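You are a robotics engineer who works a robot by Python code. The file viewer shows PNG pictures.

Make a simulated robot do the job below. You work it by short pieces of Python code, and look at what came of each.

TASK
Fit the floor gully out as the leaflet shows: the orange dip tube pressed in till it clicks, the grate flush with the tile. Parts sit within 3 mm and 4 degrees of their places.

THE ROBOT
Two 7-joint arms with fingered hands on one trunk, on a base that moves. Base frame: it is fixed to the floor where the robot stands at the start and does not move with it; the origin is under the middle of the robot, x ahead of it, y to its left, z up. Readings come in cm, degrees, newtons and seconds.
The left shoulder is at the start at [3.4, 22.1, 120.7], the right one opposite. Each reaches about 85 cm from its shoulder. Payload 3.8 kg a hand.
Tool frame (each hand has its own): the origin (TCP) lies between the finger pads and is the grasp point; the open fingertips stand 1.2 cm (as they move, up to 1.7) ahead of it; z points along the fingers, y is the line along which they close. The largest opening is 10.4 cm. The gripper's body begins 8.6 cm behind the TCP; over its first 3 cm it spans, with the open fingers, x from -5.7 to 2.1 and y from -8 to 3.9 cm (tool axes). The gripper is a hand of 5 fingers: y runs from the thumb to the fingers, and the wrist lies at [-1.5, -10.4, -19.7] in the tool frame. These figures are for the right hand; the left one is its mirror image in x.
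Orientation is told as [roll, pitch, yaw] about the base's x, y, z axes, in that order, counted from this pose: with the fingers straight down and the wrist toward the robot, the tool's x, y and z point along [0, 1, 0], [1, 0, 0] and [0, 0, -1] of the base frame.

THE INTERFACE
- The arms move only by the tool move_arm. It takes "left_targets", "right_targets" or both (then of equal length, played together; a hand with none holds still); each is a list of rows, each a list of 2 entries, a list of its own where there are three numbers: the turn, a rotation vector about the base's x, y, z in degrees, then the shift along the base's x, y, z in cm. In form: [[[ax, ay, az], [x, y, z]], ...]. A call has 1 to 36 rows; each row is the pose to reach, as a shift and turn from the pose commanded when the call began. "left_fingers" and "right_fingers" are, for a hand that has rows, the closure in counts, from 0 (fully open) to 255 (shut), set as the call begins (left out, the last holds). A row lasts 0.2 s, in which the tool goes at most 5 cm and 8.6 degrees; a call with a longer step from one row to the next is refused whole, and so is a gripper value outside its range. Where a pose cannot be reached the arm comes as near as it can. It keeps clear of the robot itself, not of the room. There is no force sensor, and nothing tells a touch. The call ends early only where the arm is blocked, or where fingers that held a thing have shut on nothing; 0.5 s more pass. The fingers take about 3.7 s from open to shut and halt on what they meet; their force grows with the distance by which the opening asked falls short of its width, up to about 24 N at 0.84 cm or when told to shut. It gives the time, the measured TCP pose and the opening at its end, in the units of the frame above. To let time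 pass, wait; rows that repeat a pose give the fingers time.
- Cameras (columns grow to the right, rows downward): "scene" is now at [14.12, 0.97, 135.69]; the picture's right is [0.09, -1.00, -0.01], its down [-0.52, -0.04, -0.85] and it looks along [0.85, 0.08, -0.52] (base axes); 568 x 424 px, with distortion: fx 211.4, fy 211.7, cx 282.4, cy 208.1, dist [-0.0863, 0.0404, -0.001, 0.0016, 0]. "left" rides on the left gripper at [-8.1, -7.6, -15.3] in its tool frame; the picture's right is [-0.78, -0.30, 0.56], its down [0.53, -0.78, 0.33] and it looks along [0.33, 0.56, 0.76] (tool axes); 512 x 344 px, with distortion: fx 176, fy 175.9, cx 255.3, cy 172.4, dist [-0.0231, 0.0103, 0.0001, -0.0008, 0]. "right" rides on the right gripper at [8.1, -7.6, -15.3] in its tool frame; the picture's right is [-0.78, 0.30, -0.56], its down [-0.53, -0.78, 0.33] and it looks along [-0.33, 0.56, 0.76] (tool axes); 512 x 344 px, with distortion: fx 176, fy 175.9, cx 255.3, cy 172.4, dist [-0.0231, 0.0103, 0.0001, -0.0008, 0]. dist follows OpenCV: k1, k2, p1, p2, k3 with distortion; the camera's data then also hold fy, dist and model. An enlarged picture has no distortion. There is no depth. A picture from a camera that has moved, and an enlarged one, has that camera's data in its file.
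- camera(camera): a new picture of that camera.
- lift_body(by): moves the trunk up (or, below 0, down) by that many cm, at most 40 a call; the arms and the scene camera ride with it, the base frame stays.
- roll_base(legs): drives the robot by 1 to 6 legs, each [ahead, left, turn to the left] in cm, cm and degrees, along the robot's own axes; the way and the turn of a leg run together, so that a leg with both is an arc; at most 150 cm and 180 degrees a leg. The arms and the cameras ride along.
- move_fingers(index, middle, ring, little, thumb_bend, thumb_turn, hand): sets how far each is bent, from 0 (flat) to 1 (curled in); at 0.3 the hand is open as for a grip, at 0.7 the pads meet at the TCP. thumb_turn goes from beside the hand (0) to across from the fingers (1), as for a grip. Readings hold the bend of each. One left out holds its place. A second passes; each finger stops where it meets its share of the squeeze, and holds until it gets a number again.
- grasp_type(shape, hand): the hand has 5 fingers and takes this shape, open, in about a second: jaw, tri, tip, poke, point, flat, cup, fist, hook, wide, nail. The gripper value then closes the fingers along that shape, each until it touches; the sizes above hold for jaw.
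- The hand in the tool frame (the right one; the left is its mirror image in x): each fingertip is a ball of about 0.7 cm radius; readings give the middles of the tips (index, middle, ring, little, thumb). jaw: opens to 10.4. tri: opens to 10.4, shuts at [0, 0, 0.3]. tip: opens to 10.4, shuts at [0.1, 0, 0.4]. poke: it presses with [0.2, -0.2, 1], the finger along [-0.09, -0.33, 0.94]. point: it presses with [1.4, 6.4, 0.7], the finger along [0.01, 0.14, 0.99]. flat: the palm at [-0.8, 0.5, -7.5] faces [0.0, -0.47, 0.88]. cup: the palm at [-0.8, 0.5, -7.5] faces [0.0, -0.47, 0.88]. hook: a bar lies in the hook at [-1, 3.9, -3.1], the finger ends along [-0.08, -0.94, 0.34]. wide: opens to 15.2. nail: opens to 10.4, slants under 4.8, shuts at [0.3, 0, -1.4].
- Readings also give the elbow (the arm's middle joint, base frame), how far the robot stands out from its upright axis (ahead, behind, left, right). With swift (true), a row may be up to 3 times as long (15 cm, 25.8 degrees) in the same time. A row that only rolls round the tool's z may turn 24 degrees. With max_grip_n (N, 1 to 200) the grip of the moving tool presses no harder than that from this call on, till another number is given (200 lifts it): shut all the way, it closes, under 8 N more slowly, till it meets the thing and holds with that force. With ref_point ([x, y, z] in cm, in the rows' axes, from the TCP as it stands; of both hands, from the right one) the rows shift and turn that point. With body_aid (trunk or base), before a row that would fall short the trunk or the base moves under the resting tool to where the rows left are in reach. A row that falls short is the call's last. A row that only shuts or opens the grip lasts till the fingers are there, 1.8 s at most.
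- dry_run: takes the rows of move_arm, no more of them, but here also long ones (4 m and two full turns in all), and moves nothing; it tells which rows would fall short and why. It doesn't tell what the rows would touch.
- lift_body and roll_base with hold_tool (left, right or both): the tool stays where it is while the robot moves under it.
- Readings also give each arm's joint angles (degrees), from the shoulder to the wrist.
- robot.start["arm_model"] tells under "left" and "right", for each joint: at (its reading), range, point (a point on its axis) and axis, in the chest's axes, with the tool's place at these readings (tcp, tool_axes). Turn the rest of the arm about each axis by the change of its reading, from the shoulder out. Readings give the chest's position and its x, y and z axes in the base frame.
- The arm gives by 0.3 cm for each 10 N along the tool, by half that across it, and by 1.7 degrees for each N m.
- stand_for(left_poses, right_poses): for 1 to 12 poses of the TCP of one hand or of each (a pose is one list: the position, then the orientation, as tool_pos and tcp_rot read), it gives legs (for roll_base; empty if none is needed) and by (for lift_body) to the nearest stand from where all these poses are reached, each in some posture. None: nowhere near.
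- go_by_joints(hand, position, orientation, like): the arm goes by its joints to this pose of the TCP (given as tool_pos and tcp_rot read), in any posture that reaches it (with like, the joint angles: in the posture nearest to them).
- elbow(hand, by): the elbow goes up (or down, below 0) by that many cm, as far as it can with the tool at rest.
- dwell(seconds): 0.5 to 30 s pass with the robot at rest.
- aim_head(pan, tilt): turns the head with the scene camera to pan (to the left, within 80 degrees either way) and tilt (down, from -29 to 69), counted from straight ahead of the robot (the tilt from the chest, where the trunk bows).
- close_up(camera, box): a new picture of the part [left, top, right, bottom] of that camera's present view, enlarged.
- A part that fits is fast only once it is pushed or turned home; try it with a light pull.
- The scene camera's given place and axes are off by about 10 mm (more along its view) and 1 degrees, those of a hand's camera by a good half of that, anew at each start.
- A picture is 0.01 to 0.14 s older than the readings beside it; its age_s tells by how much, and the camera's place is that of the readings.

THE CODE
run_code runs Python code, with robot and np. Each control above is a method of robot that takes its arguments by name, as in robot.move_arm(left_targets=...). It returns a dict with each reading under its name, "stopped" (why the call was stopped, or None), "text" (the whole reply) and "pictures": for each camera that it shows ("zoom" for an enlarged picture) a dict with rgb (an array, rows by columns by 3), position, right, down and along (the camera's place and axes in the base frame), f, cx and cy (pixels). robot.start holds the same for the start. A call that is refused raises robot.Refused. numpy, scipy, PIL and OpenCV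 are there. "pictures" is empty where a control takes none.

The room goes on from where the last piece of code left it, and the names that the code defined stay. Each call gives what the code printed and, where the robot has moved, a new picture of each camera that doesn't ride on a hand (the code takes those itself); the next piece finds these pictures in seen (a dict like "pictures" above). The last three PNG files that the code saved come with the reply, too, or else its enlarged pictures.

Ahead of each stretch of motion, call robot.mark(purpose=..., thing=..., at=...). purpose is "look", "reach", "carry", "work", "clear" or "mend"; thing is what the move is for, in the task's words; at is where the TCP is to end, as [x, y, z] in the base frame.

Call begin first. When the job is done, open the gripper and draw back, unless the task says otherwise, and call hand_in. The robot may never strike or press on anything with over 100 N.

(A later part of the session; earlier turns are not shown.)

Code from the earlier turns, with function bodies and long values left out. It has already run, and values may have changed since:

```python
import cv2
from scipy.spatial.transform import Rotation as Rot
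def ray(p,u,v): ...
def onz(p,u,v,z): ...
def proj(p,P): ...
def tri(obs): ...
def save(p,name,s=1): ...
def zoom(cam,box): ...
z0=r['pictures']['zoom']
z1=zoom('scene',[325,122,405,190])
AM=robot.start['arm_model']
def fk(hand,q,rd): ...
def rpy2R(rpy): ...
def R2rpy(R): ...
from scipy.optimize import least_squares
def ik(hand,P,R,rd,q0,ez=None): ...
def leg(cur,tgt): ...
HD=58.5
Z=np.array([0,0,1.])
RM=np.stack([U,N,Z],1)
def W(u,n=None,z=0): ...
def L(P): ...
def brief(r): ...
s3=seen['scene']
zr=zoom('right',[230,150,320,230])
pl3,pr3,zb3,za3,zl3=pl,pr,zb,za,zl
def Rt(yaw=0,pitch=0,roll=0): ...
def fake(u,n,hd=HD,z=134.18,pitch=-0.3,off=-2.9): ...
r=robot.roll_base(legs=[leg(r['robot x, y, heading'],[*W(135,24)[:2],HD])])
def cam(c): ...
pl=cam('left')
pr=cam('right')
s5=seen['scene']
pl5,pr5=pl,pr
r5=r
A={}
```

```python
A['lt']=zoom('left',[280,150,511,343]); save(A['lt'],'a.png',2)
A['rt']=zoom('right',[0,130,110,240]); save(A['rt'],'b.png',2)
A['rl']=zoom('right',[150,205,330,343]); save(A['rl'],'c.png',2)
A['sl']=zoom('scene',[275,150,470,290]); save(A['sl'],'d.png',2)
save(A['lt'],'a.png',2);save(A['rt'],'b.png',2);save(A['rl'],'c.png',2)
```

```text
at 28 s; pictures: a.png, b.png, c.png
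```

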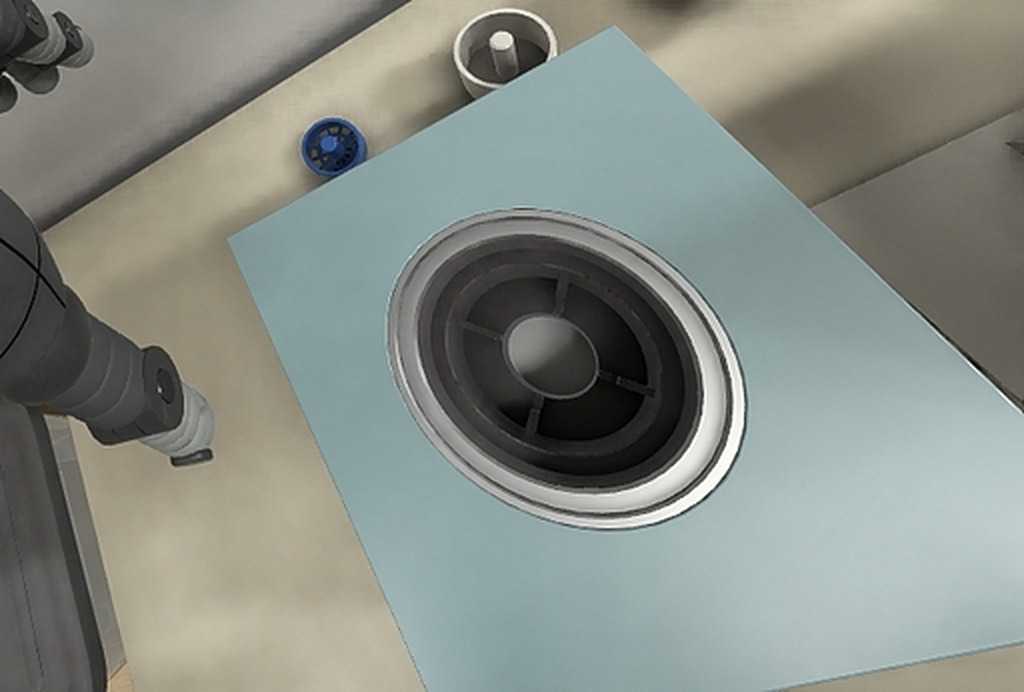

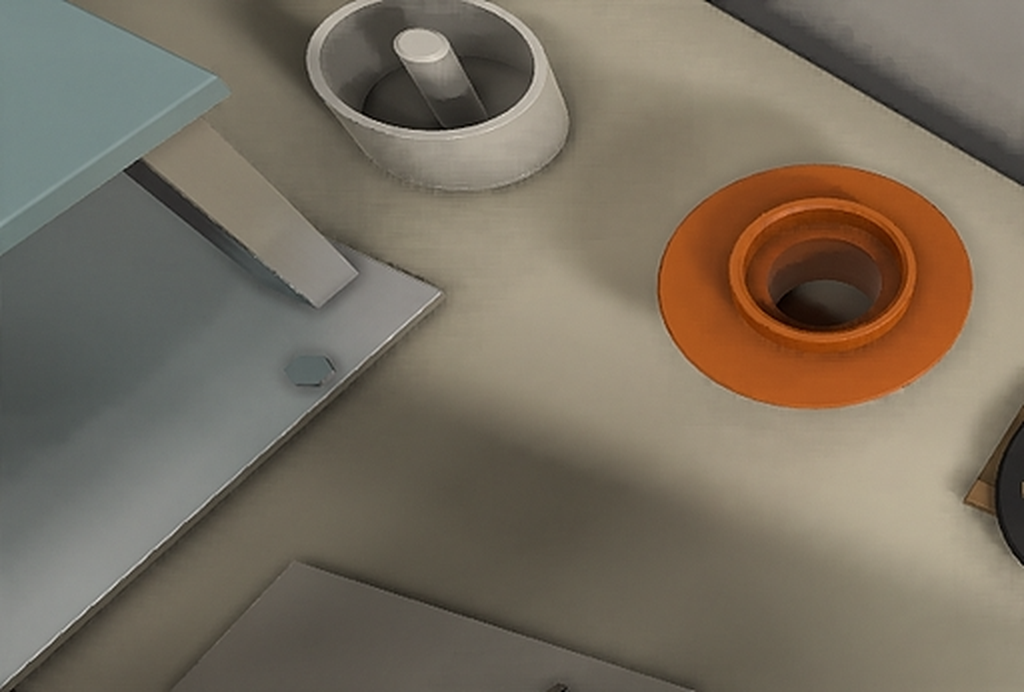

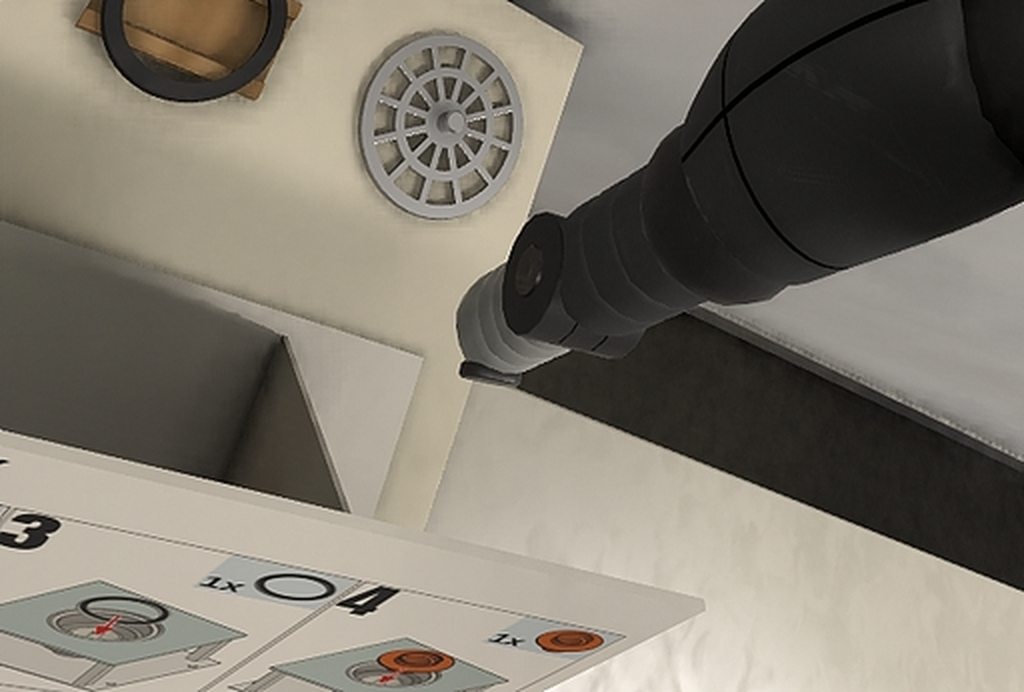

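View /workdir/runs/start0/d.png

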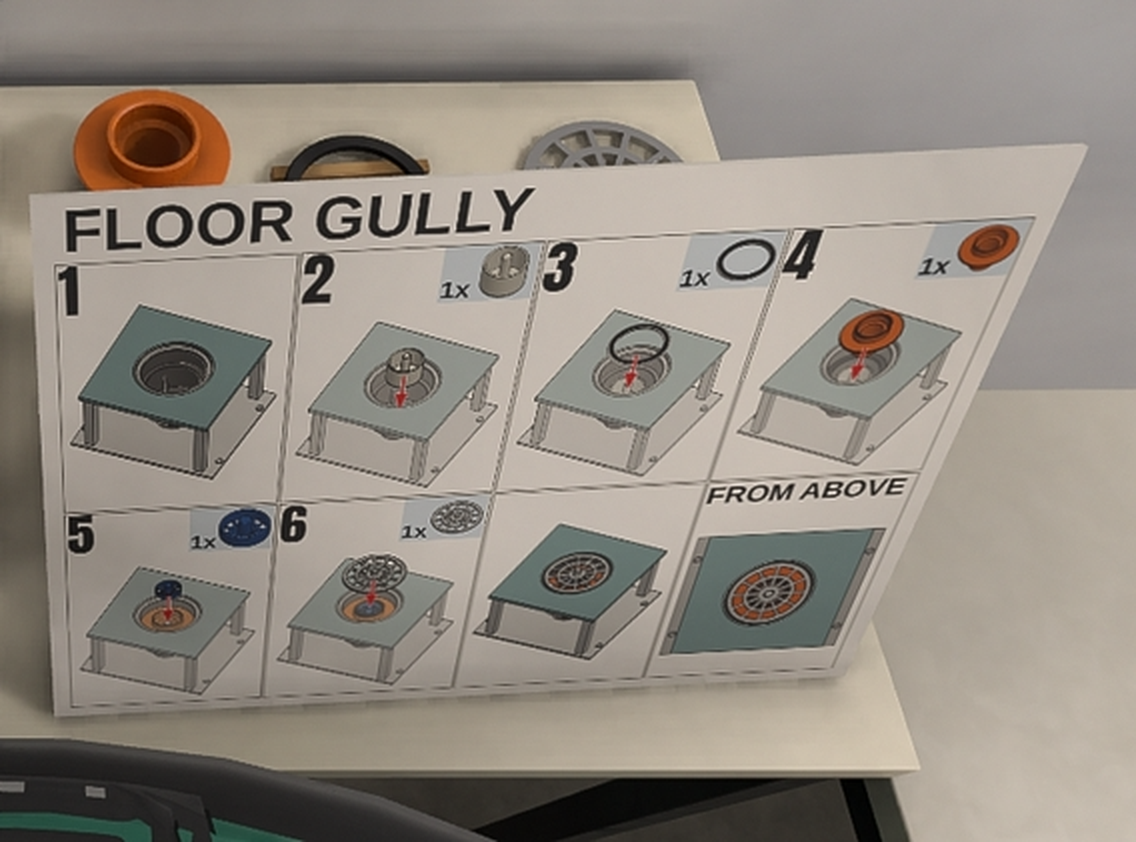

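```python
PIC={}
def reg(name,p,c,st): PIC[name]=dict(p,cam=c,st=st); return PIC[name]
for k,p in A.items(): reg(k,p,{'l':'left','r':'right','s':'scene'}[k[0]],k[0]+'5')
reg('s5',s5,'scene','s5');reg('pl5',pl5,'left','l5');reg('pr5',pr5,'right','r5')
reg('zb3',zb3,'scene','s3');reg('za3',za3,'scene','s3');reg('s3',s3,'scene','s3');reg('pl3',pl3,'left','l3');reg('zl3',zl3,'left','l3');reg('pr3',pr3,'right','r3');reg('zr3',zr,'right','r3')
reg('z1',z1,'scene','s0');reg('z0',z0,'scene','s0')
OBS=[]
def ob(pic,s,**kw):
    for k,(u,v) in kw.items(): OBS.append((pic,k,(u+.5)/s-.5,(v+.5)/s-.5))
ob('sg',2,tBL=(283,64),tBR=(919,58),tFR=(891,662),tFL=(131,663),bFL=(285,807),bFR=(974,805),bBR=(984,291),boltB=(964,368),boltF=(955,699),lTL=(1038,185))
ob('rc',2,tBR=(319,493),cupS=(637,444),)
ob('lc',2,cupS=(740,185))
ob('lt',2,tBL=(227,240),tBR=(616,25),lbase=(810,206))
ob('rt',2,tBR=(218,76),bBR=(442,293),boltB=(308,370),lbase=(295,561))
ob('rl',2,tabBR=(584,46),lTR=(705,609),frTR=(626,636),p3R=(246,634),p3T=(100,581),p4T=(409,638))
ob('sl',2,tabBR=(694,80),tabFR=(918,770),lTL=(30,195),lTR=(1087,145),frTR=(1034,217),lBL=(55,716),p3R=(729,343),p3T=(615,310),p4T=(850,298),p3L=(535,401),p3B=(646,429),p2T=(377,322),p2R=(498,355),p2L=(308,409),p2B=(424,437))
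ob('sp',2,tabBR=(1079,286),lTL=(20,467),p2T=(576,670),p2R=(768,723),p3T=(954,652),restBR=(653,411),restBL=(408,423))
ob('rg',2,restBR=(491,205),restBL=(150,46),restFL=(24,248))
ob('lo',2,restBL=(622,324),restFL=(862,479))
ob('zb3',2,tFL=(201,484),tFR=(856,477),tBR=(796,94),tBL=(263,100),bFL=(203,762),bFR=(866,756),lTL=(985,57),boltF=(834,668),lbase=(894,513))
ob('za3',2,lTL=(45,53),lTR=(1104,12),lBL=(51,786),frTR=(1076,90),p2T=(412,205),p2R=(547,247),p2L=(346,316),p2B=(481,359),p4T=(911,183),p3L=(596,305))
ob('zl3',2,tFR=(718,569),restFL=(694,176),restBL=(520,101))
ob('zr3',2,p2T=(367,66),p2R=(462,199),p2L=(213,125),p2B=(317,250),p3R=(682,339),p3L=(461,276),p3B=(546,388))
ob('pl3',1.5,tFL=(483,193),tFR=(637,83),tBR=(527,36),tBL=(424,125),bFL=(497,239),bFR=(631,154),lBL=(694,159))
ob('pr3',1.5,tFL=(97,107),tFR=(260,211),tBR=(319,138),tBL=(208,49),bFL=(111,170),bFR=(253,249),lTL=(335,153),lBL=(253,286))
ob('z1',2,tFR=(347,497),tFL=(150,637),lBL=(463,773),lTR=(501,90),lTL=(249,227),tabFR=(752,549),tabBR=(97,430),bFR=(317,766))
CAL={c:np.zeros(6) for c in ('scene','left','right')};STO={}
def camRP(p,cal=None,sto=None):
    cal=CAL if cal is None else cal; sto=STO if sto is None else sto
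    R=RM.T@np.stack([p['right'],p['down'],p['along']],1);o=L(p['position'])
    c=cal[p['cam']]+sto.get(p.get('st'),0)
    return R@Rot.from_rotvec(np.radians(c[3:])).as_matrix(),o+R@c[:3]
def nrm(p,uv):
    uv=np.array(uv,float).reshape(-1,2)
    K=np.array([[p['f'],0,p['cx']],[0,p.get('fy',p['f']),p['cy']],[0,0,1.]])
    xy=cv2.undistortPointsIter(uv[:,None],K,np.array(p.get('dist',np.zeros(5)),float),None,None,(3,50,1e-9))[:,0] if 'dist' in p else (uv-K[:2,2])/p['f']
    d=np.c_[xy,np.ones(len(xy))];return d/np.linalg.norm(d,axis=1,keepdims=True)
def rays(p,uv):
    R,o=camRP(p);return o,nrm(p,uv)@R.T
def Z_(p,uv,z,s=1):
    o,d=rays(p,(np.array(uv,float)+.5)/s-.5);X=o+d*((z-o[2])/d[:,2:3]);return X[0] if len(X)==1 else X
def PJ(p,X):
    R,o=camRP(p);c=(np.atleast_2d(X)-o)@R
    K=np.array([[p['f'],0,p['cx']],[0,p.get('fy',p['f']),p['cy']],[0,0,1.]])
    return cv2.projectPoints(c,np.zeros(3),np.zeros(3),K,np.array(p.get('dist',np.zeros(5)),float))[0][:,0]
def TR(obs,s=1):
    Am=np.zeros((3,3));b=np.zeros(3);Q=[]
    for p,u,v in obs:
        o,d=rays(p,[(u+.5)/s-.5,(v+.5)/s-.5]);d=d[0];M=np.eye(3)-np.outer(d,d);Am+=M;b+=M@o;Q.append((o,M))
    X=np.linalg.solve(Am,b);return X,[round(float(np.linalg.norm(M@(X-o))),2) for o,M in Q]
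def BA(verbose=True):
    global PT
    names=sorted({k for _,k,_,_ in OBS});names=[k for k in names if len({PIC[p]['st'] for p,kk,_,_ in OBS if kk==k})>1]
    O=[o for o in OBS if o[1] in names];D=np.array([nrm(PIC[p],[u,v])[0] for p,k,u,v in O])
    sts=sorted({PIC[o[0]]['st'] for o in O});pics=sorted({o[0] for o in O})
    X0=np.array([TR([(PIC[p],u,v) for p,kk,u,v in O if kk==k])[0] for k in names])
    sg=np.array([np.hypot(0.7/PIC[o[0]]['f']*d[2],0.0005) for o,d in zip(O,D)])
    def un(x):
        return {c:x[6*i:6*i+6] for i,c in enumerate(CAL)},{s:x[18+6*i:24+6*i] for i,s in enumerate(sts)},dict(zip(names,x[18+6*len(sts):].reshape(-1,3)))
    def f(x,parts=False):
        cal,sto,P=un(x);C={p:camRP(PIC[p],cal,sto) for p in pics}
        V=np.array([(P[k]-C[p][1])@C[p][0] for p,k,_,_ in O]);e=(V/np.linalg.norm(V,axis=1,keepdims=True)-D)/sg[:,None]
        if parts: return e
        E=[e.ravel(),cal['scene']/[.6,.6,1,.7,.7,.7],cal['left']/[.35,.35,.6,.4,.4,.4],cal['right']/[.35,.35,.6,.4,.4,.4]]
        for s in sts: E.append(sto[s]/(np.array([.05]*3+[.08]*3)*(3 if s=='s0' else 1)))
        E.append([(P[a][2]-P[b][2])/.02 for a,b in [('tFL','tFR'),('tFL','tBR'),('tFL','tBL'),('bFL','bFR'),('bFL','bBR'),('tabFR','tabBR'),('lTL','lTR'),('boltF','boltB'),('restBL','restBR'),('restFL','tabBR')]])
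        return np.concatenate(E)
    s=least_squares(f,np.r_[np.concatenate(list(CAL.values())),np.zeros(6*len(sts)),X0.ravel()],loss='soft_l1',f_scale=2)
    cal,sto,PT=un(s.x);CAL.update(cal);STO.update(sto)
    sd=np.sqrt(np.diag(np.linalg.inv(s.jac.T@s.jac)));sc,_,sp=un(sd)
    e=np.linalg.norm(f(s.x,True),axis=1);print('rms',np.sqrt((e**2).mean()),[(o[0],o[1],round(x,1)) for o,x in zip(O,e) if x>3])
    for c in CAL: print(c,CAL[c],sc[c])
    if verbose:
        for k in names: print(k,PT[k],sp[k])
        print(sto)
try: nrm(s5,[1,1])
except Exception as ex:
    print(ex)
    def nrm(p,uv):
        uv=np.array(uv,float).reshape(-1,2);xd=(uv-[p['cx'],p['cy']])/[p['f'],p.get('fy',p['f'])];xy=xd.copy()
        if 'dist' in p:
            k1,k2,p1,p2,k3=p['dist']
            for _ in range(40):
                x,y=xy.T;r2=x*x+y*y;k=1+k1*r2+k2*r2*r2
                xy=.5*xy+.5*(xd-np.c_[2*p1*x*y+p2*(r2+2*x*x),p1*(r2+2*y*y)+2*p2*x*y])/k[:,None]
        d=np.c_[xy,np.ones(len(xy))];return d/np.linalg.norm(d,axis=1,keepdims=True)
BA()
```

```text
rms 0.7541400226451749 []
scene [ 1.2  -0.75 -0.37  0.29 -1.08 -0.05] [0.26 0.2  0.27 0.13 0.13 0.11]
left [-0.12  0.07  0.05  0.4  -0.19  0.13] [0.25 0.2  0.26 0.17 0.2  0.14]
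right [-0.29  0.15  0.64 -0.05 -0.17 -0.24] [0.25 0.21 0.25 0.17 0.14 0.14]
bBR [131.74  72.57  80.79] [0.27 0.21 0.24]
bFL [107.15  50.42  80.79] [0.27 0.2  0.24]
bFR [132.09  50.79  80.79] [0.27 0.19 0.24]
boltB [131.04  68.63  81.2 ] [0.27 0.21 0.27]
boltF [131.25  54.64  81.2 ] [0.27 0.21 0.27]
cupS [127.76  78.42  86.33] [0.26 0.2  0.27]
frTR [175.95  60.29 104.21] [0.29 0.21 0.26]
lBL [135.87  44.4   80.73] [0.27 0.2  0.25]
lTL [134.89  59.36 106.8 ] [0.24 0.19 0.24]
lTR [176.77  61.9  106.8 ] [0.29 0.21 0.24]
lbase [134.72  63.57  80.57] [0.27 0.2  0.26]
p2B [152.68  54.05  95.57] [0.28 0.24 0.31]
p2L [147.09  54.53  97.43] [0.26 0.23 0.3 ]
p2R [155.01  56.15  99.62] [0.27 0.22 0.29]
p2T [149.55  56.85 101.24] [0.26 0.22 0.28]
p3B [162.5   54.32  96.01] [0.39 0.33 0.51]
p3L [157.    54.95  97.66] [0.29 0.25 0.31]
p3R [165.12  56.9   99.43] [0.27 0.2  0.25]
p3T [159.67  57.53 101.14] [0.26 0.2  0.26]
p4T [169.7  58.2 101.2] [0.28 0.2  0.25]
restBL [149.94  79.96  81.15] [0.27 0.22 0.27]
restBR [160.23  80.62  81.15] [0.28 0.23 0.27]
restFL [150.31  74.06  80.18] [0.27 0.21 0.26]
tBL [108.26  72.21  95.76] [0.26 0.2  0.23]
tBR [130.25  72.57  95.75] [0.25 0.19 0.23]
tFL [108.63  50.35  95.75] [0.26 0.18 0.23]
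tFR [130.55  50.65  95.75] [0.25 0.18 0.23]
tabBR [180.07  88.25  80.18] [0.32 0.26 0.26]
tabFR [180.52  42.34  80.18] [0.35 0.23 0.26]
{'l3': array([-0.01,  0.02, -0.01, -0.03, -0.02,  0.03]), 'l5': array([ 0.  , -0.02,  0.01,  0.04,  0.01, -0.02]), 'r3': array([-0.  , -0.01,  0.01,  0.02,  0.01,  0.02]), 'r5': array([-0.  ,  0.01, -0.01, -0.02, -0.02, -0.03]), 's0': array([ 0.02, -0.  , -0.01, -0.05, -0.01,  0.07]), 's3': array([ 0.  , -0.01,  0.01,  0.  , -0.02, -0.01]), 's5': array([ 0.  ,  0.  , -0.01,  0.  ,  0.01,  0.  ])}
at 28 s; pictures: none, as the robot has not moved
```

```python
def circfit(C,c0,s=2,fixz={},fixc=None):
    ks=list(C);R={k:[rays(PIC[p] if isinstance(p,str) else p,(np.array(pts,float)+.5)/s-.5) for p,pts in C[k][1]] for k in ks}
    def f(x):
        E=[]
        for i,k in enumerate(ks):
            z,r=x[2+2*i:4+2*i]
            for o,d in R[k]:
                X=o+d*((z-o[2])/d[:,2:3]);E+=list(np.linalg.norm(X[:,:2]-x[:2],axis=1)-r)
            E.append((z-C[k][0])*(10 if k in fixz else .002))
        if fixc is not None: E+=list((x[:2]-fixc)*10)
        return np.array(E)
    S=least_squares(f,np.r_[c0,np.ravel([[C[k][0],3] for k in ks])]);x=S.x
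    print('centre',x[:2],'rms',np.sqrt((S.fun**2).mean()).round(3),{k:('z %.2f d %.2f'%(x[2+2*i],2*x[3+2*i])) for i,k in enumerate(ks)});return x
circfit(dict(rim=(95.75,[('lg',[(432,41),(162,270),(605,665),(861,420)]),('sg',[(590,172),(359,380),(525,514),(757,315)]),('zb3',[(530,166),(360,277),(528,382),(695,270)])]),
 rimin=(95.75,[('lg',[(435,56),(180,270),(600,646),(840,415)])]),
 throat=(95,[('lg',[(455,92),(220,290),(575,596),(779,390)]),('sg',[(590,210),(401,370)]),('zb3',[(530,194)])]),
 throat2=(95,[('sg',[(590,217),(408,370)]),('zb3',[(530,201),(396,290),(665,285)])]),
 ledgeo=(91,[('lg',[(247,300),(465,112),(742,385),(560,561)]),('sg',[(610,275)]),('zb3',[(532,270)])]),
 ledgei=(91,[('lg',[(278,300),(470,146),(703,380),(535,526)]),('sg',[(610,292),(464,420)]),('zb3',[(532,282)])]),
 floor=(84,[('lg',[(312,310),(475,173),(670,370),(530,493)]),('sg',[(645,382),(522,475)])]),
 outlet=(84,[('lg',[(388,300),(462,243),(577,350),(500,412)]),('sg',[(645,430),(575,475)])])),[119.4,61.4],fixz={'rimin'})
print('fin top',TR([(PIC['sg'],534,356),(PIC['lg'],299,261),(PIC['zb3'],457,343)],2),TR([(PIC['sg'],700,353),(PIC['lg'],508,168),(PIC['zb3'],605,342)],2))
print('kink',TR([(PIC['sg'],569,402),(PIC['lg'],356,281)],2),'end',TR([(PIC['sg'],590,435),(PIC['lg'],385,292)],2),[Z_(PIC['lg'],[614,373],z,2) for z in (85,87)])
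print('cup')
circfit(dict(rim=(85,[('lc',[(757,87),(589,225),(915,215),(720,343)]),('rc',[(625,358),(457,468),(834,480),(660,594)])]),
 rimin=(85,[('lc',[(757,101),(606,225),(895,215),(730,329)]),('rc',[(630,370),(477,468),(814,480),(660,579)])]),
 bot=(80.2,[('rc',[(869,575),(710,674)]),('sg',[(967,185)])]),
 stem=(86.2,[('lc',[(742,160),(703,192),(778,187),(738,220)]),('rc',[(635,420),(594,445),(682,450),(640,474)])])),[127.7,78.4])
print('blue')
circfit(dict(rim=(82,[('lc',[(207,435),(108,527),(298,527),(198,620)]),('rc',[(20,43),(217,155),(65,236)])]),
 bot=(80.2,[('lc',[(316,545)]),('rc',[(244,190),(95,273)])]),
 stem=(83,[('lc',[(193,491),(166,518),(221,517),(192,545)]),('rc',[(15,86),(67,115),(25,141)])])),[115,78.4])
print('orange')
circfit(dict(fl=(85,[('lo',[(415,314),(103,510),(661,462),(345,662)]),('ro',[(310,38),(82,213),(538,212),(312,390)]),('sp',[(208,299),(90,395),(341,402)]),('zl3',[(415,61),(502,120)])]),
 col=(87,[('lo',[(405,346),(215,465),(549,435),(360,555)]),('ro',[(320,86),(186,190),(456,190),(322,295)]),('sp',[(214,313),(144,370),(292,374),(222,432)]),('zl3',[(355,66),(408,105),(161,212),(212,243)])]),
 colin=(87,[('lo',[(402,362),(235,462),(528,438),(360,541)]),('ro',[(320,101),(207,190),(438,190),(322,280)]),('sp',[(214,322),(154,370),(282,374),(222,422)])]),
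 seat=(85,[('lo',[(380,420),(261,490),(462,472)]),('ro',[(323,145),(241,208),(406,208),(324,271)]),('sp',[(214,361),(170,395),(258,398)])]),
 seato=(85,[('lo',[(385,397),(502,470)]),('ro',[(323,121)]),('sp',[(212,346)])]),
 colbase=(85,[('lo',[(206,495),(345,584)]),('ro',[(322,309)]),('sp',[(222,451)]),('zl3',[(210,291)])]),
 botin=(80.2,[('ro',[(328,205)]),('lo',[(335,526)])])),[142,79])
print('ring')
circfit(dict(out=(81.6,[('lo',[(693,265),(1020,53),(950,402)]),('rg',[(282,46),(79,235),(460,215),(255,404)]),('sp',[(530,372)])]),
 inn=(81.6,[('lo',[(747,250),(970,368),(1000,83)]),('rg',[(282,83),(121,228),(426,215),(262,366)]),('sp',[(532,390)])]),
 innb=(81.1,[('lo',[(1000,101)]),('rg',[(419,215)]),('sp',[(532,397)])])),[155,78])
print('grate')
circfit(dict(out=(80.8,[('rg',[(786,265),(613,465),(945,445),(772,645)]),('sp',[(917,349)])]),
 mid=(80.8,[('rg',[(787,335),(684,455),(887,447),(783,567)]),('sp',[(932,390)])]),
 knob=(82,[('rg',[(805,423),(785,447),(826,446),(804,470)])])),[172,78])
```

```text
centre [119.4   61.42] rms 0.044 {'rim': 'z 95.85 d 12.49', 'rimin': 'z 95.75 d 11.83', 'throat': 'z 95.33 d 10.21', 'throat2': 'z 95.05 d 10.02', 'ledgeo': 'z 91.48 d 10.09', 'ledgei': 'z 91.48 d 8.60', 'floor': 'z 85.20 d 8.41', 'outlet': 'z 85.13 d 4.46'}
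fin top (array([116.43,  64.29,  89.47]), [0.06, 0.06, 0.02]) (array([122.33,  64.44,  89.41]), [0.05, 0.08, 0.04])
kink (array([117.32,  63.44,  87.58]), [0.06, 0.06]) end (array([117.73,  63.01,  85.85]), [0.06, 0.06]) [array([121.56,  59.29,  85.  ]), array([121.5 ,  59.36,  87.  ])]
cup
centre [127.72  78.4 ] rms 0.015 {'rim': 'z 84.88 d 5.84', 'rimin': 'z 84.92 d 5.18', 'bot': 'z 80.54 d 6.03', 'stem': 'z 86.15 d 1.32'}
blue
centre [114.32  79.44] rms 0.023 {'rim': 'z 81.55 d 4.76', 'bot': 'z 80.17 d 4.80', 'stem': 'z 82.39 d 1.35'}
orange
centre [141.62  78.06] rms 0.032 {'fl': 'z 85.31 d 9.85', 'col': 'z 86.91 d 5.71', 'colin': 'z 86.90 d 4.91', 'seat': 'z 85.35 d 3.54', 'seato': 'z 85.47 d 4.81', 'colbase': 'z 85.52 d 5.71', 'botin': 'z 79.90 d 3.80'}
ring
centre [155.27  77.31] rms 0.038 {'out': 'z 81.75 d 9.66', 'inn': 'z 81.78 d 7.79', 'innb': 'z 81.33 d 7.65'}
grate
centre [172.05  78.49] rms 0.013 {'out': 'z 80.89 d 11.28', 'mid': 'z 80.92 d 6.90', 'knob': 'z 82.11 d 1.38'}
at 28 s; pictures: none, as the robot has not moved
```

```python
print('wall/floor',Z_(PIC['rl'],[(700,318),(1020,480)],0,2),Z_(PIC['rl'],[(730,308),(1020,452)],8,2))
print('table2 back',[Z_(PIC['sl'],[(1000,390)],z,2) for z in (72,75)],[Z_(PIC['rl'],[(1020,590)],z,2) for z in (72,75)])
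print('table back',Z_(PIC['sg'],[(0,30),(1130,19)],80.2,2))
for nm in ('pl3','pr3'):
    print(nm,Z_(PIC[nm],[(511,343),(450,343),(511,300),(0,343),(60,343),(0,300)],80)-[119.76,-11.81,0])
reg('shr',zoom('scene',[370,0,530,120]),'scene','s5');save(PIC['shr'],'a.png',2)
reg('lh',zoom('left',[110,125,310,290]),'left','l5');save(PIC['lh'],'b.png',2)
reg('rh',zoom('right',[210,125,410,290]),'right','r5');save(PIC['rh'],'c.png',2)
def pose(r,h): return L(r[h+'_tool_pos']),RM.T@rpy2R(r[h+'_tcp_rot'])
def tips(r,h):
    p,R=pose(r,h);return p+np.array(r[h+'_fingertips'])@R.T
for h,ps in (('left',('sh','lh')),('right',('shr','rh'))):
    for p in ps: print(p,(PJ(PIC[p],tips(r5,h))*2+.5).round().tolist())
```

```text
wall/floor [[263.02  90.49   0.  ]
 [356.45  89.98   0.  ]] [[262.25  92.52   8.  ]
 [343.99  93.21   8.  ]]
table2 back [array([199.61,  68.34,  72.  ]), array([197.01,  66.85,  75.  ])] [array([246.85,  67.69,  72.  ]), array([242.24,  67.53,  75.  ])]
table back [[ 85.8   86.84  80.2 ]
 [137.81  87.59  80.2 ]]
pl3 [[  -7.55   20.91   80.  ]
 [ -14.43   21.58   80.  ]
 [  -3.46   25.16   80.  ]
 [-366.14   81.33   80.  ]
 [-202.75   52.07   80.  ]
 [-496.17  149.81   80.  ]]
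pr3 [[392.18  86.52  80.  ]
 [217.04  55.24  80.  ]
 [524.18 157.73  80.  ]
 [  8.43  22.22  80.  ]
 [ 15.77  22.94  80.  ]
 [  4.01  26.87  80.  ]]
sh [[895.0, 542.0], [847.0, 541.0], [795.0, 530.0], [719.0, 484.0], [786.0, 785.0]]
lh [[674.0, 162.0], [631.0, 191.0], [582.0, 215.0], [504.0, 229.0], [801.0, 591.0]]
shr [[168.0, 517.0], [217.0, 522.0], [282.0, 506.0], [369.0, 441.0], [294.0, 768.0]]
rh [[337.0, 146.0], [375.0, 176.0], [427.0, 203.0], [508.0, 215.0], [208.0, 587.0]]
at 28 s; pictures: a.png, b.png, c.png
```

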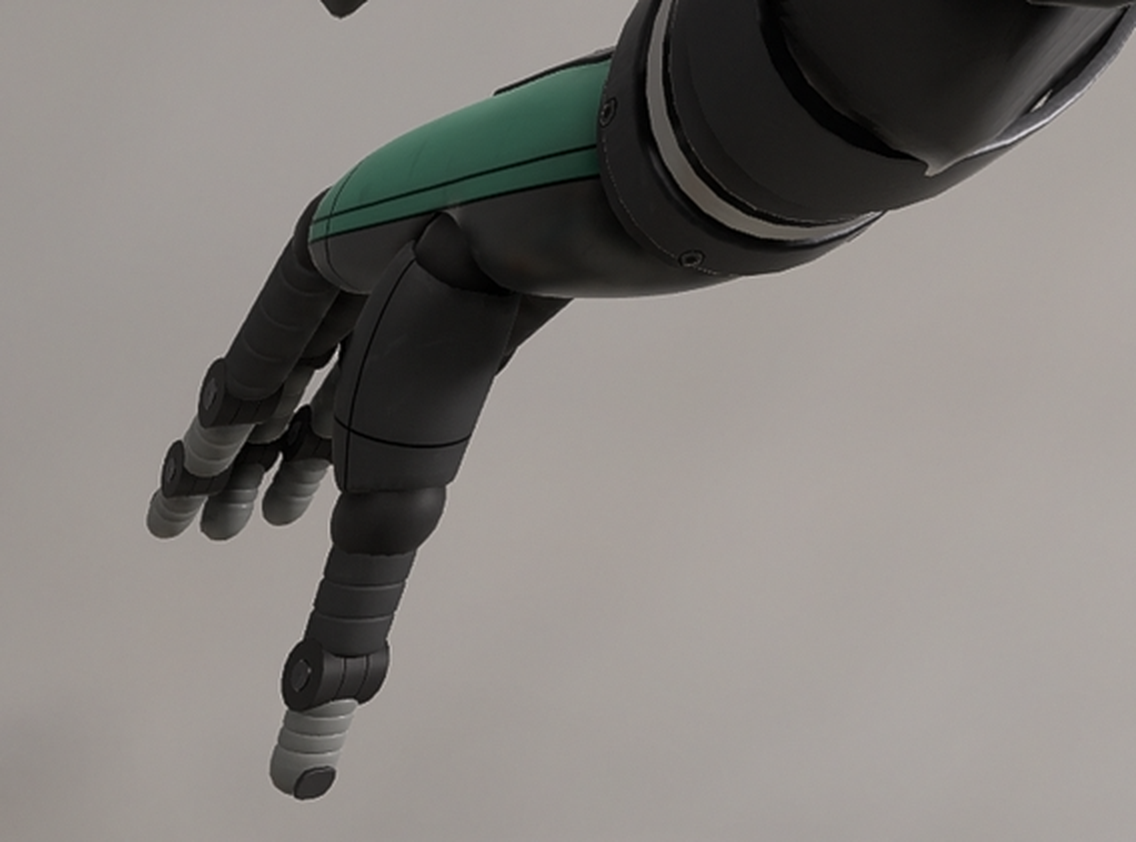

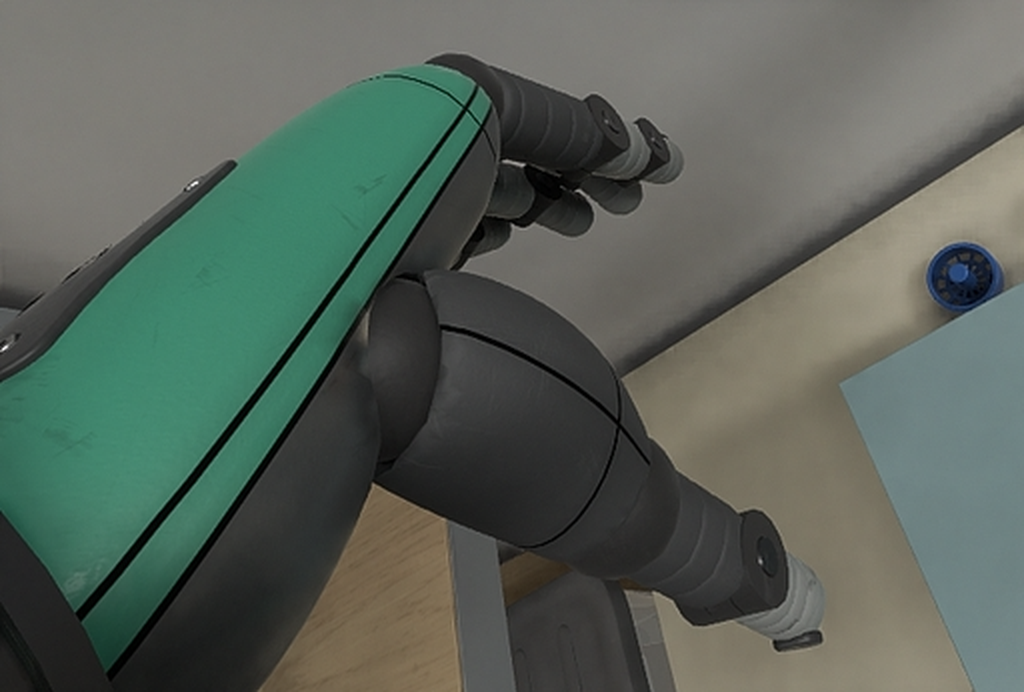

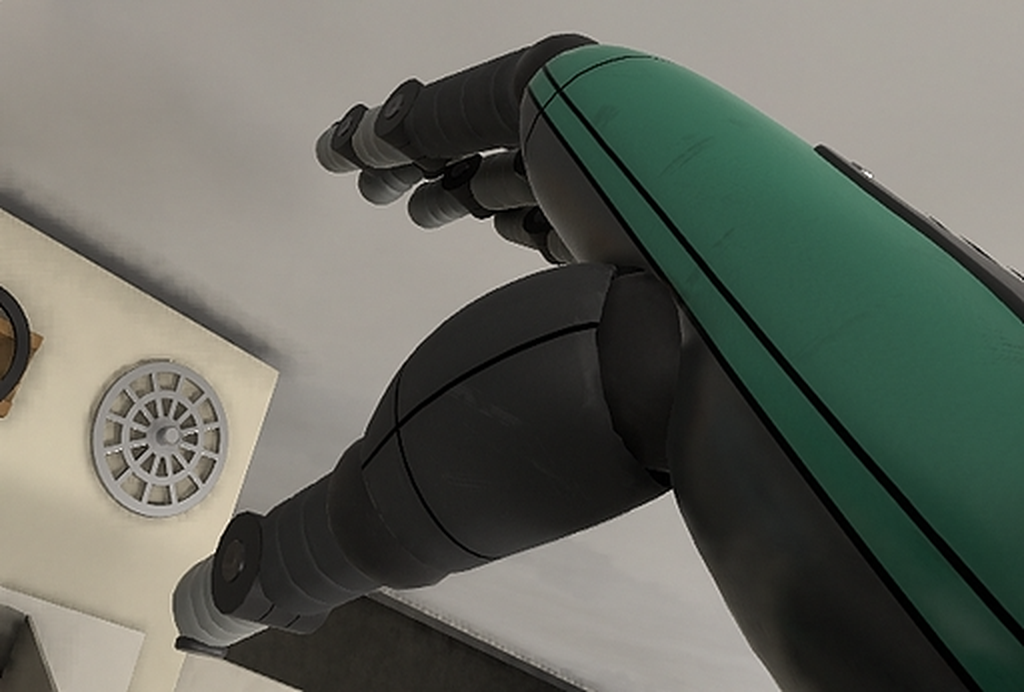

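```python
def tool(r,h,X):
    p,R=pose(r,h);return (np.array(X)-p)@R
for h,(a,b),pts in (('left',('sh','lh'),[((851,452),(609,122)),((886,504),(654,142)),((778,711),(766,554)),((885,533),(661,160)),((839,536),(619,191)),((787,523),(570,213)),((780,783),(790,603)),((706,590),(615,515)),((768,330),(458,88))]),
                    ('right',('shr','rh'),[((211,393),(398,105)),((171,469),(347,125)),((302,675),(234,558)),((168,517),(339,148)),((223,517),(381,182)),((286,503),(431,205)),((302,766),(210,607)),((388,512),(395,515)),((325,225),(565,68))])):
    for (u,v),(u2,v2) in pts:
        X=TR([(PIC[a],u,v),(PIC[b],u2,v2)],2);print(h,tool(r5,h,X[0]),X[1])
    print(r5[h+'_fingertips'])
R,o=camRP(PIC['lh']);print(PJ(PIC['sh'],[o,o+R[:,0],o+R[:,1],o+R[:,2]])*2)
def boxfit(x):
    cs=np.array([[x[a],x[2+b],x[4+c]] for a in (0,1) for b in (0,1) for c in (0,1)]);uv=PJ(PIC['sh'],o+cs@R.T)*2
    return np.r_[[np.linalg.norm(uv-q,axis=1).min() for q in [(757,298),(814,222),(660,45),(593,132),(792,153),(728,242)]],(x-[-2,2,-2,2,-2.4,0])*.5]
s=least_squares(boxfit,[-2,2,-2,2,-2.4,0]);print(s.x,s.fun)
x=s.x;print(tool(r5,'left',o+np.array([[x[a],x[2+b],x[4+c]] for a in (0,1) for b in (0,1) for c in (0,1)])@R.T))
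# arm capsule sizes
im=cv2.resize(s5['rgb'],None,fx=2,fy=2,interpolation=cv2.INTER_CUBIC)
pts=L(fk('left',r5['left_joint angles'],r5)[2]);oo=camRP(PIC['s5'])[1]
for P,rad in [(pts[3],7),(pts[4],4),((pts[4]+pts[5])/2,3.5),(pts[5],5),(pts[6],4.5)]:
    d=(P-oo)/np.linalg.norm(P-oo);e1=np.cross(d,Z);e1/=np.linalg.norm(e1);e2=np.cross(d,e1);t=np.linspace(0,6.3,40)[:,None]
    cv2.polylines(im,[(PJ(PIC['s5'],P+rad*(e1*np.cos(t)+e2*np.sin(t)))*2).astype(np.int32)],True,(255,0,0),1)
save(im,'a.png')
```

```text
left [-1.24  4.72 -3.62] [0.0, 0.0]
left [-1.13  5.43 -1.31] [0.05, 0.05]
left [-0.88 -5.44 -2.18] [0.02, 0.02]
left [-0.37  5.98  0.14] [0.01, 0.01]
left [1.51 6.26 0.44] [0.01, 0.01]
left [ 3.16  6.3  -0.05] [0.03, 0.03]
left [ 0.08 -6.11  0.01] [0.08, 0.08]
left [-0.41 -4.56 -5.65] [0.04, 0.04]
left [-2.16  1.58 -9.19] [0.16, 0.16]
[[-0.66, 5.8, 0.36], [1.1, 5.94, 0.41], [2.78, 5.97, -0.02], [4.33, 5.72, -1.9], [-0.06, -5.98, 0.21]]
right [ 1.59  4.12 -3.95] [0.04, 0.04]
right [ 1.44  4.93 -1.6 ] [0.03, 0.03]
right [ 1.   -5.61 -2.18] [0.01, 0.01]
right [0.53 5.74 0.19] [0.04, 0.04]
right [-1.08  5.59  0.12] [0.06, 0.06]
right [-2.87  5.8  -0.15] [0.02, 0.02]
right [ 0.03 -6.26 -0.08] [0.03, 0.03]
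right [ 0.55 -4.7  -5.59] [0.01, 0.01]
right [ 1.27  2.61 -8.29] [0.05, 0.05]
[[0.55, 5.76, 0.21], [-1.08, 5.9, 0.43], [-2.82, 5.87, -0.02], [-4.29, 5.66, -1.91], [0.0, -5.91, 0.24]]
[[762.17 263.8 ]
 [810.37 301.57]
 [733.59 303.8 ]
 [772.87 288.71]]
[-1.99  0.43 -1.23  0.76 -2.65 -0.43] [ 2.02  1.83  1.61  1.71  0.78  2.48  0.   -0.78  0.39 -0.62 -0.13 -0.21]
[[ -8.08  -7.56 -18.91]
 [ -7.34  -6.31 -17.23]
 [ -7.01  -9.1  -18.25]
 [ -6.27  -7.84 -16.56]
 [ -9.96  -8.28 -17.55]
 [ -9.21  -7.03 -15.86]
 [ -8.89  -9.81 -16.89]
 [ -8.14  -8.56 -15.2 ]]
at 28 s; pictures: a.png
```

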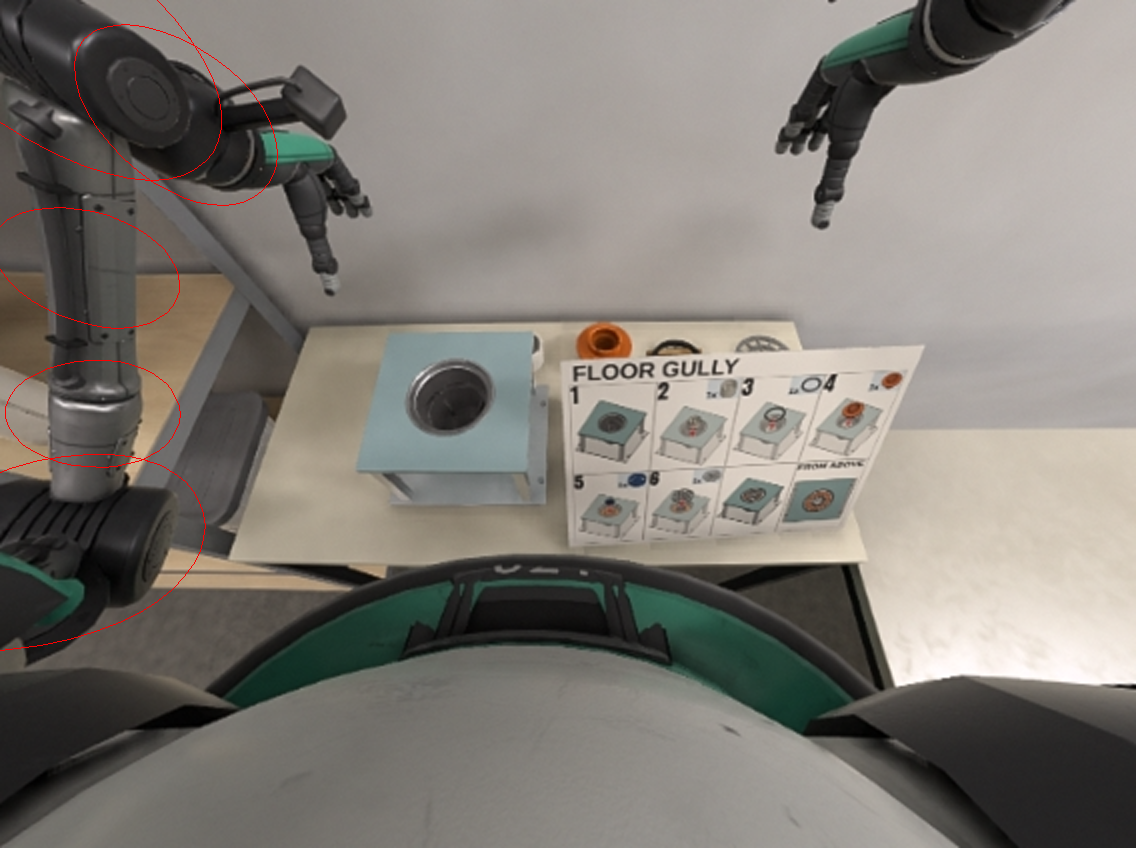

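```python
G=np.array([119.40,61.42]);ANG=0.85
def boxd(P,c,h,ang=ANG):
    q=np.abs((P-c)@Rot.from_euler('z',ang,degrees=True).as_matrix())-h
    return np.linalg.norm(np.maximum(q,0),axis=1)+np.minimum(q.max(1),0)
le1=PT['lTR']-PT['lTL'];LW=np.linalg.norm(le1);le1=le1/LW;le2=PT['lBL']-PT['lTL'];le2-=le1*(le2@le1);LH=np.linalg.norm(le2);le2/=LH;LT=PT['lTL'].copy()
def dists(P):
    d=P-LT;a=np.clip(d@le1,0,LW);b=np.clip(d@le2,0,LH)
    return dict(leaf=np.linalg.norm(d-a[:,None]*le1-b[:,None]*le2,axis=1)-.4,leafb=boxd(P,[156,59,85],[21,6,5],3.5),tile=boxd(P,[*G,88],[11,11,7.75]),wall=89+(P[:,0]-130)*.0148-P[:,1],shelf=boxd(P,[30,65,100],[48.5,24.5,100]),table=boxd(P,[131,64.7,78],[49.3,23,2.2]))
def handsph(h,op=3):
    s=1 if h=='right' else -1;o=op/2+.7
    S=[(8.1,-8.1,-17,2.2),(4.5,-7.5,-16,1.6),(-1.4,-4.6,-12.2,3.6),(0,-1,-10,2.4),(-3.4,-1,-10,2.4),(.7,2,-8.5,1.7),(-1.7,2,-8.5,1.8),(-4.2,2,-8.8,1.6),(-4.6,2,-5,1.2),(-4.6,-1,-5,1.2),(.3,-3,-8.5,2.1),(.3,-2.5-o*.35,-5.5,1.5),(0,-1-o*.75,-2.2,1.1),(.8,2.1+o*.4,-3.5,1),(-1.1,2.1+o*.4,-3.5,1)]
    S=np.array(S,float);S[:,0]*=s;return S
def clear(h,q,rd,op=3):
    p,R,pts=fk(h,q,rd);S=handsph(h,op)
    P=[pts[3],pts[5],pts[6]]+[pts[4]+(pts[5]-pts[4])*t for t in np.linspace(-.2,.9,9)]+[pts[2]+(pts[3]-pts[2])*t for t in (.3,.6)]
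    rad=np.r_[7.5,5,4.3,[3.3]*9,6,6,S[:,3]];P=L(np.vstack([P,p+S[:,:3]@R.T]))
    D=dists(P);D['table'][14:]=99
    return {k:round(float((v-rad).min()),1) for k,v in D.items() if (v-rad).min()<6}
RG={h:np.array(AM[h]['range']) for h in AM}
def marg(h,q): return np.minimum(q-RG[h][:,0],RG[h][:,1]-q).min()
def follow(h,rd,q,way,n=8):
    q=np.array(q,float);p0,Ra,_=fk(h,q,rd);out=[]
    for P,R in way:
        P=W(P);rv=Rot.from_matrix(R@Ra.T).as_rotvec();worst={};em=0
        for t in np.linspace(0,1,n+1)[1:]:
            q,e,el=ik(h,p0+(P-p0)*t,Rot.from_rotvec(rv*t).as_matrix()@Ra,rd,q);em=max(em,e)
            for k,v in clear(h,q,rd).items(): worst[k]=min(v,worst.get(k,99))
        p0,Ra=P,R;print('  ',L(P),'err %.1f'%em,q.round(),'elb',L(el).round(),worst)
    return q
qr=np.array(r5['right_joint angles']);ql=np.array(r5['left_joint angles'])
for st in [(135.2,23.8,HD,123,4,-1.1),(135.2,27,HD,127,2.5,-1.8)]:
    rd=fake(*st);print(st)
    for yaw in (-70,-90):
        print('L',yaw);follow('left',rd,ql,[((127.7,78.4,103),Rt(yaw)),((127.7,78.4,86),Rt(yaw)),((114.3,79.4,82),Rt(yaw)),((114.3,79.4,103),Rt(yaw)),((*G,103),Rt(yaw+30)),((*G,91.5),Rt(yaw+30))],4)
    for yaw in (45,75):
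        print('R',yaw);follow('right',rd,qr,[((155.3,77.3,103),Rt(yaw)),((155.3,77.3,82),Rt(yaw)),((172,78.5,82),Rt(yaw)),((141.6,78,86),Rt(yaw)),((141.6,78,103),Rt(yaw)),((120,78,103),Rt(yaw)),((*G,103),Rt(45)),((*G,91.5),Rt(45))],4)
```

```text
(135.2, 23.8, 58.5, 123, 4, -1.1)
L -70
   [127.7  78.4 103. ] err 0.0 [ 53.  15. -23.  85.  59. -96. -35.] elb [106.  50. 106.] {'tile': 2.6, 'wall': 4.3}
   [127.7  78.4  86. ] err 0.0 [ 40.  15. -27.  76.  55. -78. -48.] elb [107.  45. 101.] {'tile': -0.1, 'wall': 4.3}
   [114.3  79.4  82. ] err 0.0 [ 39.  24. -19.  65.  64. -78. -67.] elb [102.  44. 102.] {'tile': 0.7, 'wall': 3.1}
   [114.3  79.4 103. ] err 0.0 [ 53.  28. -16.  80.  68. -99. -48.] elb [100.  48. 108.] {'tile': 3.7, 'wall': 3.1}
   [119.4   61.42 103.  ] err 0.0 [  18.   32.   -5.  138.   52. -101.    2.] elb [98. 36. 99.] {}
   [119.4   61.42  91.5 ] err 0.0 [ -0.  32.  -7. 134.  42. -82.  -8.] elb [98. 28. 98.] {'tile': -3.1}
L -90
   [127.7  78.4 103. ] err 0.0 [  59.   13.  -24.   73.   66. -102.  -55.] elb [108.  52. 108.] {'tile': 2.8, 'wall': 3.9}
   [127.7  78.4  86. ] err 0.0 [ 47.  12. -28.  63.  62. -86. -70.] elb [108.  48. 103.] {'tile': 0.5, 'wall': 3.9}
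   [114.3  79.4  82. ] err 0.0 [ 49.  20. -23.  49.  67. -88. -89.] elb [104.  48. 105.] {'tile': 0.7, 'wall': 2.7}
   [114.3  79.4 103. ] err 0.0 [  60.   25.  -19.   67.   72. -107.  -68.] elb [102.  51. 110.] {'tile': 4.0, 'wall': 2.7}
   [119.4   61.42 103.  ] err 0.0 [  21.   30.   -3.  132.   64. -104.  -18.] elb [99. 37. 99.] {}
   [119.4   61.42  91.5 ] err 0.0 [  4.  29.  -5. 127.  55. -88. -31.] elb [99. 30. 97.] {'tile': -3.1}
R 45
   [155.3  77.3 103. ] err 3.8 [ 116.   60. -117.  107.  -90.   42. -172.] elb [181.  43. 128.] {}
   [155.3  77.3  82. ] err 3.3 [ 106.   41. -145.   91.  -90.    6. -172.] elb [175.  50. 125.] {'leaf': -0.1, 'leafb': 5.4}
   [172.   78.5  82. ] err 8.0 [ 106.   57. -147.   89. -104.    3. -172.] elb [181.  44. 124.] {'leaf': -3.6, 'leafb': 2.8}
   [141.6  78.   86. ] err 5.3 [ 102.   30. -130.   88.  -96.   19. -159.] elb [170.  53. 124.] {'leaf': -2.0, 'leafb': 4.9, 'wall': 5.2}
   [141.6  78.  103. ] err 0.0 [ 118.   38. -120.   97.  -80.   37. -169.] elb [173.  50. 131.] {'leaf': 4.2, 'wall': 5.2}
   [120.  78. 103.] err 0.0 [ 113.    2. -116.   73.  -81.   39. -152.] elb [156.  55. 131.] {'wall': 4.9}
   [119.4   61.42 103.  ] err 0.0 [ 127.    4. -117.  109. -103.   39. -109.] elb [157.  52. 138.] {}
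   [119.4   61.42  91.5 ] err 0.0 [ 113.   -1. -124.  105. -127.   38.  -94.] elb [155.  55. 130.] {'tile': -3.1, 'leaf': 4.0}
R 75
   [155.3  77.3 103. ] err 13.8 [ 136.   47. -147.  116.  -99.   19. -172.] elb [178.  44. 135.] {'leaf': 4.2}
   [155.3  77.3  82. ] err 12.6 [  97.   33. -147.   67. -164.  -36. -116.] elb [172.  52. 122.] {'leaf': -2.3, 'leafb': 3.7, 'wall': 5.5}
   [172.   78.5  82. ] err 5.0 [  72.   26. -147.    2. -164.  -81. -113.] elb [169.  51. 110.] {'leaf': -2.7, 'leafb': 3.6, 'wall': 3.1}
   [141.6  78.   86. ] err 8.7 [  74.   -1. -147.    2. -164.  -72.  -92.] elb [155.  53. 111.] {'leaf': -2.0, 'wall': -1.3}
   [141.6  78.  103. ] err 11.4 [  92.   -1. -147.    2. -164.  -88.  -79.] elb [155.  56. 119.] {'leaf': 0.7, 'wall': -4.3}
   [120.  78. 103.] err 11.2 [ 126.  -11. -147.   65. -164.  -34.  -64.] elb [150.  52. 136.] {'leaf': 5.5, 'wall': -4.0}
   [119.4   61.42 103.  ] err 0.3 [ 162.  -23. -139.  109. -164.   -3.  -14.] elb [144.  39. 146.] {}
   [119.4   61.42  91.5 ] err 0.0 [ 133.  -19. -139.  105. -134.   19.  -61.] elb [146.  49. 138.] {'tile': -3.1, 'leaf': 4.0}
(135.2, 27, 58.5, 127, 2.5, -1.8)
L -70
   [127.7  78.4 103. ] err 0.0 [ 44.  18. -24.  92.  59. -92. -35.] elb [105.  50. 107.] {'tile': 4.8, 'wall': 4.3}
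   [127.7  78.4  86. ] err 0.0 [ 32.  17. -28.  79.  55. -73. -49.] elb [106.  45. 103.] {'tile': 2.0, 'wall': 4.3}
   [114.3  79.4  82. ] err 0.0 [ 31.  25. -20.  67.  65. -74. -68.] elb [102.  45. 105.] {'tile': 0.7, 'wall': 3.1}
   [114.3  79.4 103. ] err 0.0 [ 43.  31. -16.  87.  70. -95. -47.] elb [ 99.  48. 109.] {'tile': 3.7, 'wall': 3.1}
   [119.4   61.42 103.  ] err 0.0 [  4.  35.  -3. 143.  49. -94.  -0.] elb [ 97.  33. 103.] {}
   [119.4   61.42  91.5 ] err 0.0 [-12.  34.  -7. 134.  39. -74. -10.] elb [ 97.  26. 102.] {'tile': -3.1}
L -90
   [127.7  78.4 103. ] err 0.0 [ 49.  16. -25.  81.  66. -99. -55.] elb [106.  52. 109.] {'tile': 5.2, 'wall': 3.9}
   [127.7  78.4  86. ] err 0.0 [ 39.  14. -29.  67.  62. -83. -71.] elb [107.  48. 105.] {'tile': 2.4, 'wall': 3.9}
   [114.3  79.4  82. ] err 0.0 [ 41.  22. -23.  53.  68. -84. -90.] elb [103.  48. 107.] {'tile': 1.6, 'wall': 2.7}
   [114.3  79.4 103. ] err 0.0 [  50.   28.  -19.   75.   74. -104.  -67.] elb [100.  50. 111.] {'tile': 4.6, 'wall': 2.7}
   [119.4   61.42 103.  ] err 0.0 [  8.  33.  -1. 136.  62. -97. -20.] elb [ 97.  34. 103.] {}
   [119.4   61.42  91.5 ] err 0.0 [ -7.  31.  -5. 128.  53. -81. -34.] elb [ 98.  28. 102.] {'tile': -3.1}
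R 45
   [155.3  77.3 103. ] err 2.8 [ 121.   59. -131.  111.  -90.   33. -172.] elb [181.  45. 133.] {}
   [155.3  77.3  82. ] err 2.2 [ 100.   40. -147.   89.  -91.    1. -172.] elb [175.  53. 127.] {'leaf': 1.4, 'leafb': 6.0}
   [172.   78.5  82. ] err 3.8 [  92.   50. -147.   65. -164.  -28. -108.] elb [179.  49. 124.] {'leaf': -1.0, 'leafb': 4.7, 'wall': 5.2}
   [141.6  78.   86. ] err 2.0 [  96.   30. -132.   90. -115.   16. -141.] elb [170.  56. 127.] {'leaf': 0.4, 'wall': 5.2}
   [141.6  78.  103. ] err 0.0 [ 116.   38. -126.  103.  -88.   31. -160.] elb [174.  52. 135.] {'leaf': 4.2, 'wall': 5.2}
   [120.  78. 103.] err 0.0 [ 110.    2. -118.   79.  -90.   35. -141.] elb [156.  58. 134.] {'wall': 4.9}
   [119.4   61.42 103.  ] err 0.0 [ 118.    4. -116.  113. -116.   44. -100.] elb [157.  56. 138.] {}
   [119.4   61.42  91.5 ] err 0.0 [ 103.   -1. -124.  106. -137.   43.  -89.] elb [154.  58. 130.] {'tile': -3.1, 'leaf': 4.0}
R 75
   [155.3  77.3 103. ] err 12.3 [ 130.   49. -147.  117. -103.   18. -172.] elb [178.  47. 137.] {'leaf': 5.0}
   [155.3  77.3  82. ] err 11.1 [  93.   34. -147.   70. -164.  -32. -120.] elb [172.  54. 124.] {'leaf': -1.9, 'leafb': 4.5, 'wall': 5.9}
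   [172.   78.5  82. ] err 4.0 [  66.   26. -147.    2. -164.  -79. -115.] elb [168.  52. 113.] {'leaf': -0.6, 'leafb': 4.1, 'wall': 3.6}
   [141.6  78.   86. ] err 9.0 [  68.   -1. -147.    2. -164.  -69.  -95.] elb [155.  55. 113.] {'leaf': 0.0, 'wall': -1.7}
   [141.6  78.  103. ] err 12.9 [  86.   -1. -147.    2. -164.  -87.  -82.] elb [155.  58. 121.] {'leaf': 1.2, 'wall': -6.3}
   [120.  78. 103.] err 12.6 [ 123.  -12. -147.   71. -164.  -28.  -66.] elb [150.  55. 139.] {'wall': -6.0}
   [119.4   61.42 103.  ] err 0.0 [ 155.  -23. -136.  113. -133.    7.  -47.] elb [144.  43. 149.] {}
   [119.4   61.42  91.5 ] err 0.0 [ 127.  -23. -141.  106. -146.   24.  -48.] elb [144.  52. 140.] {'tile': -3.1, 'leaf': 3.9}
at 28 s; pictures: none, as the robot has not moved
```

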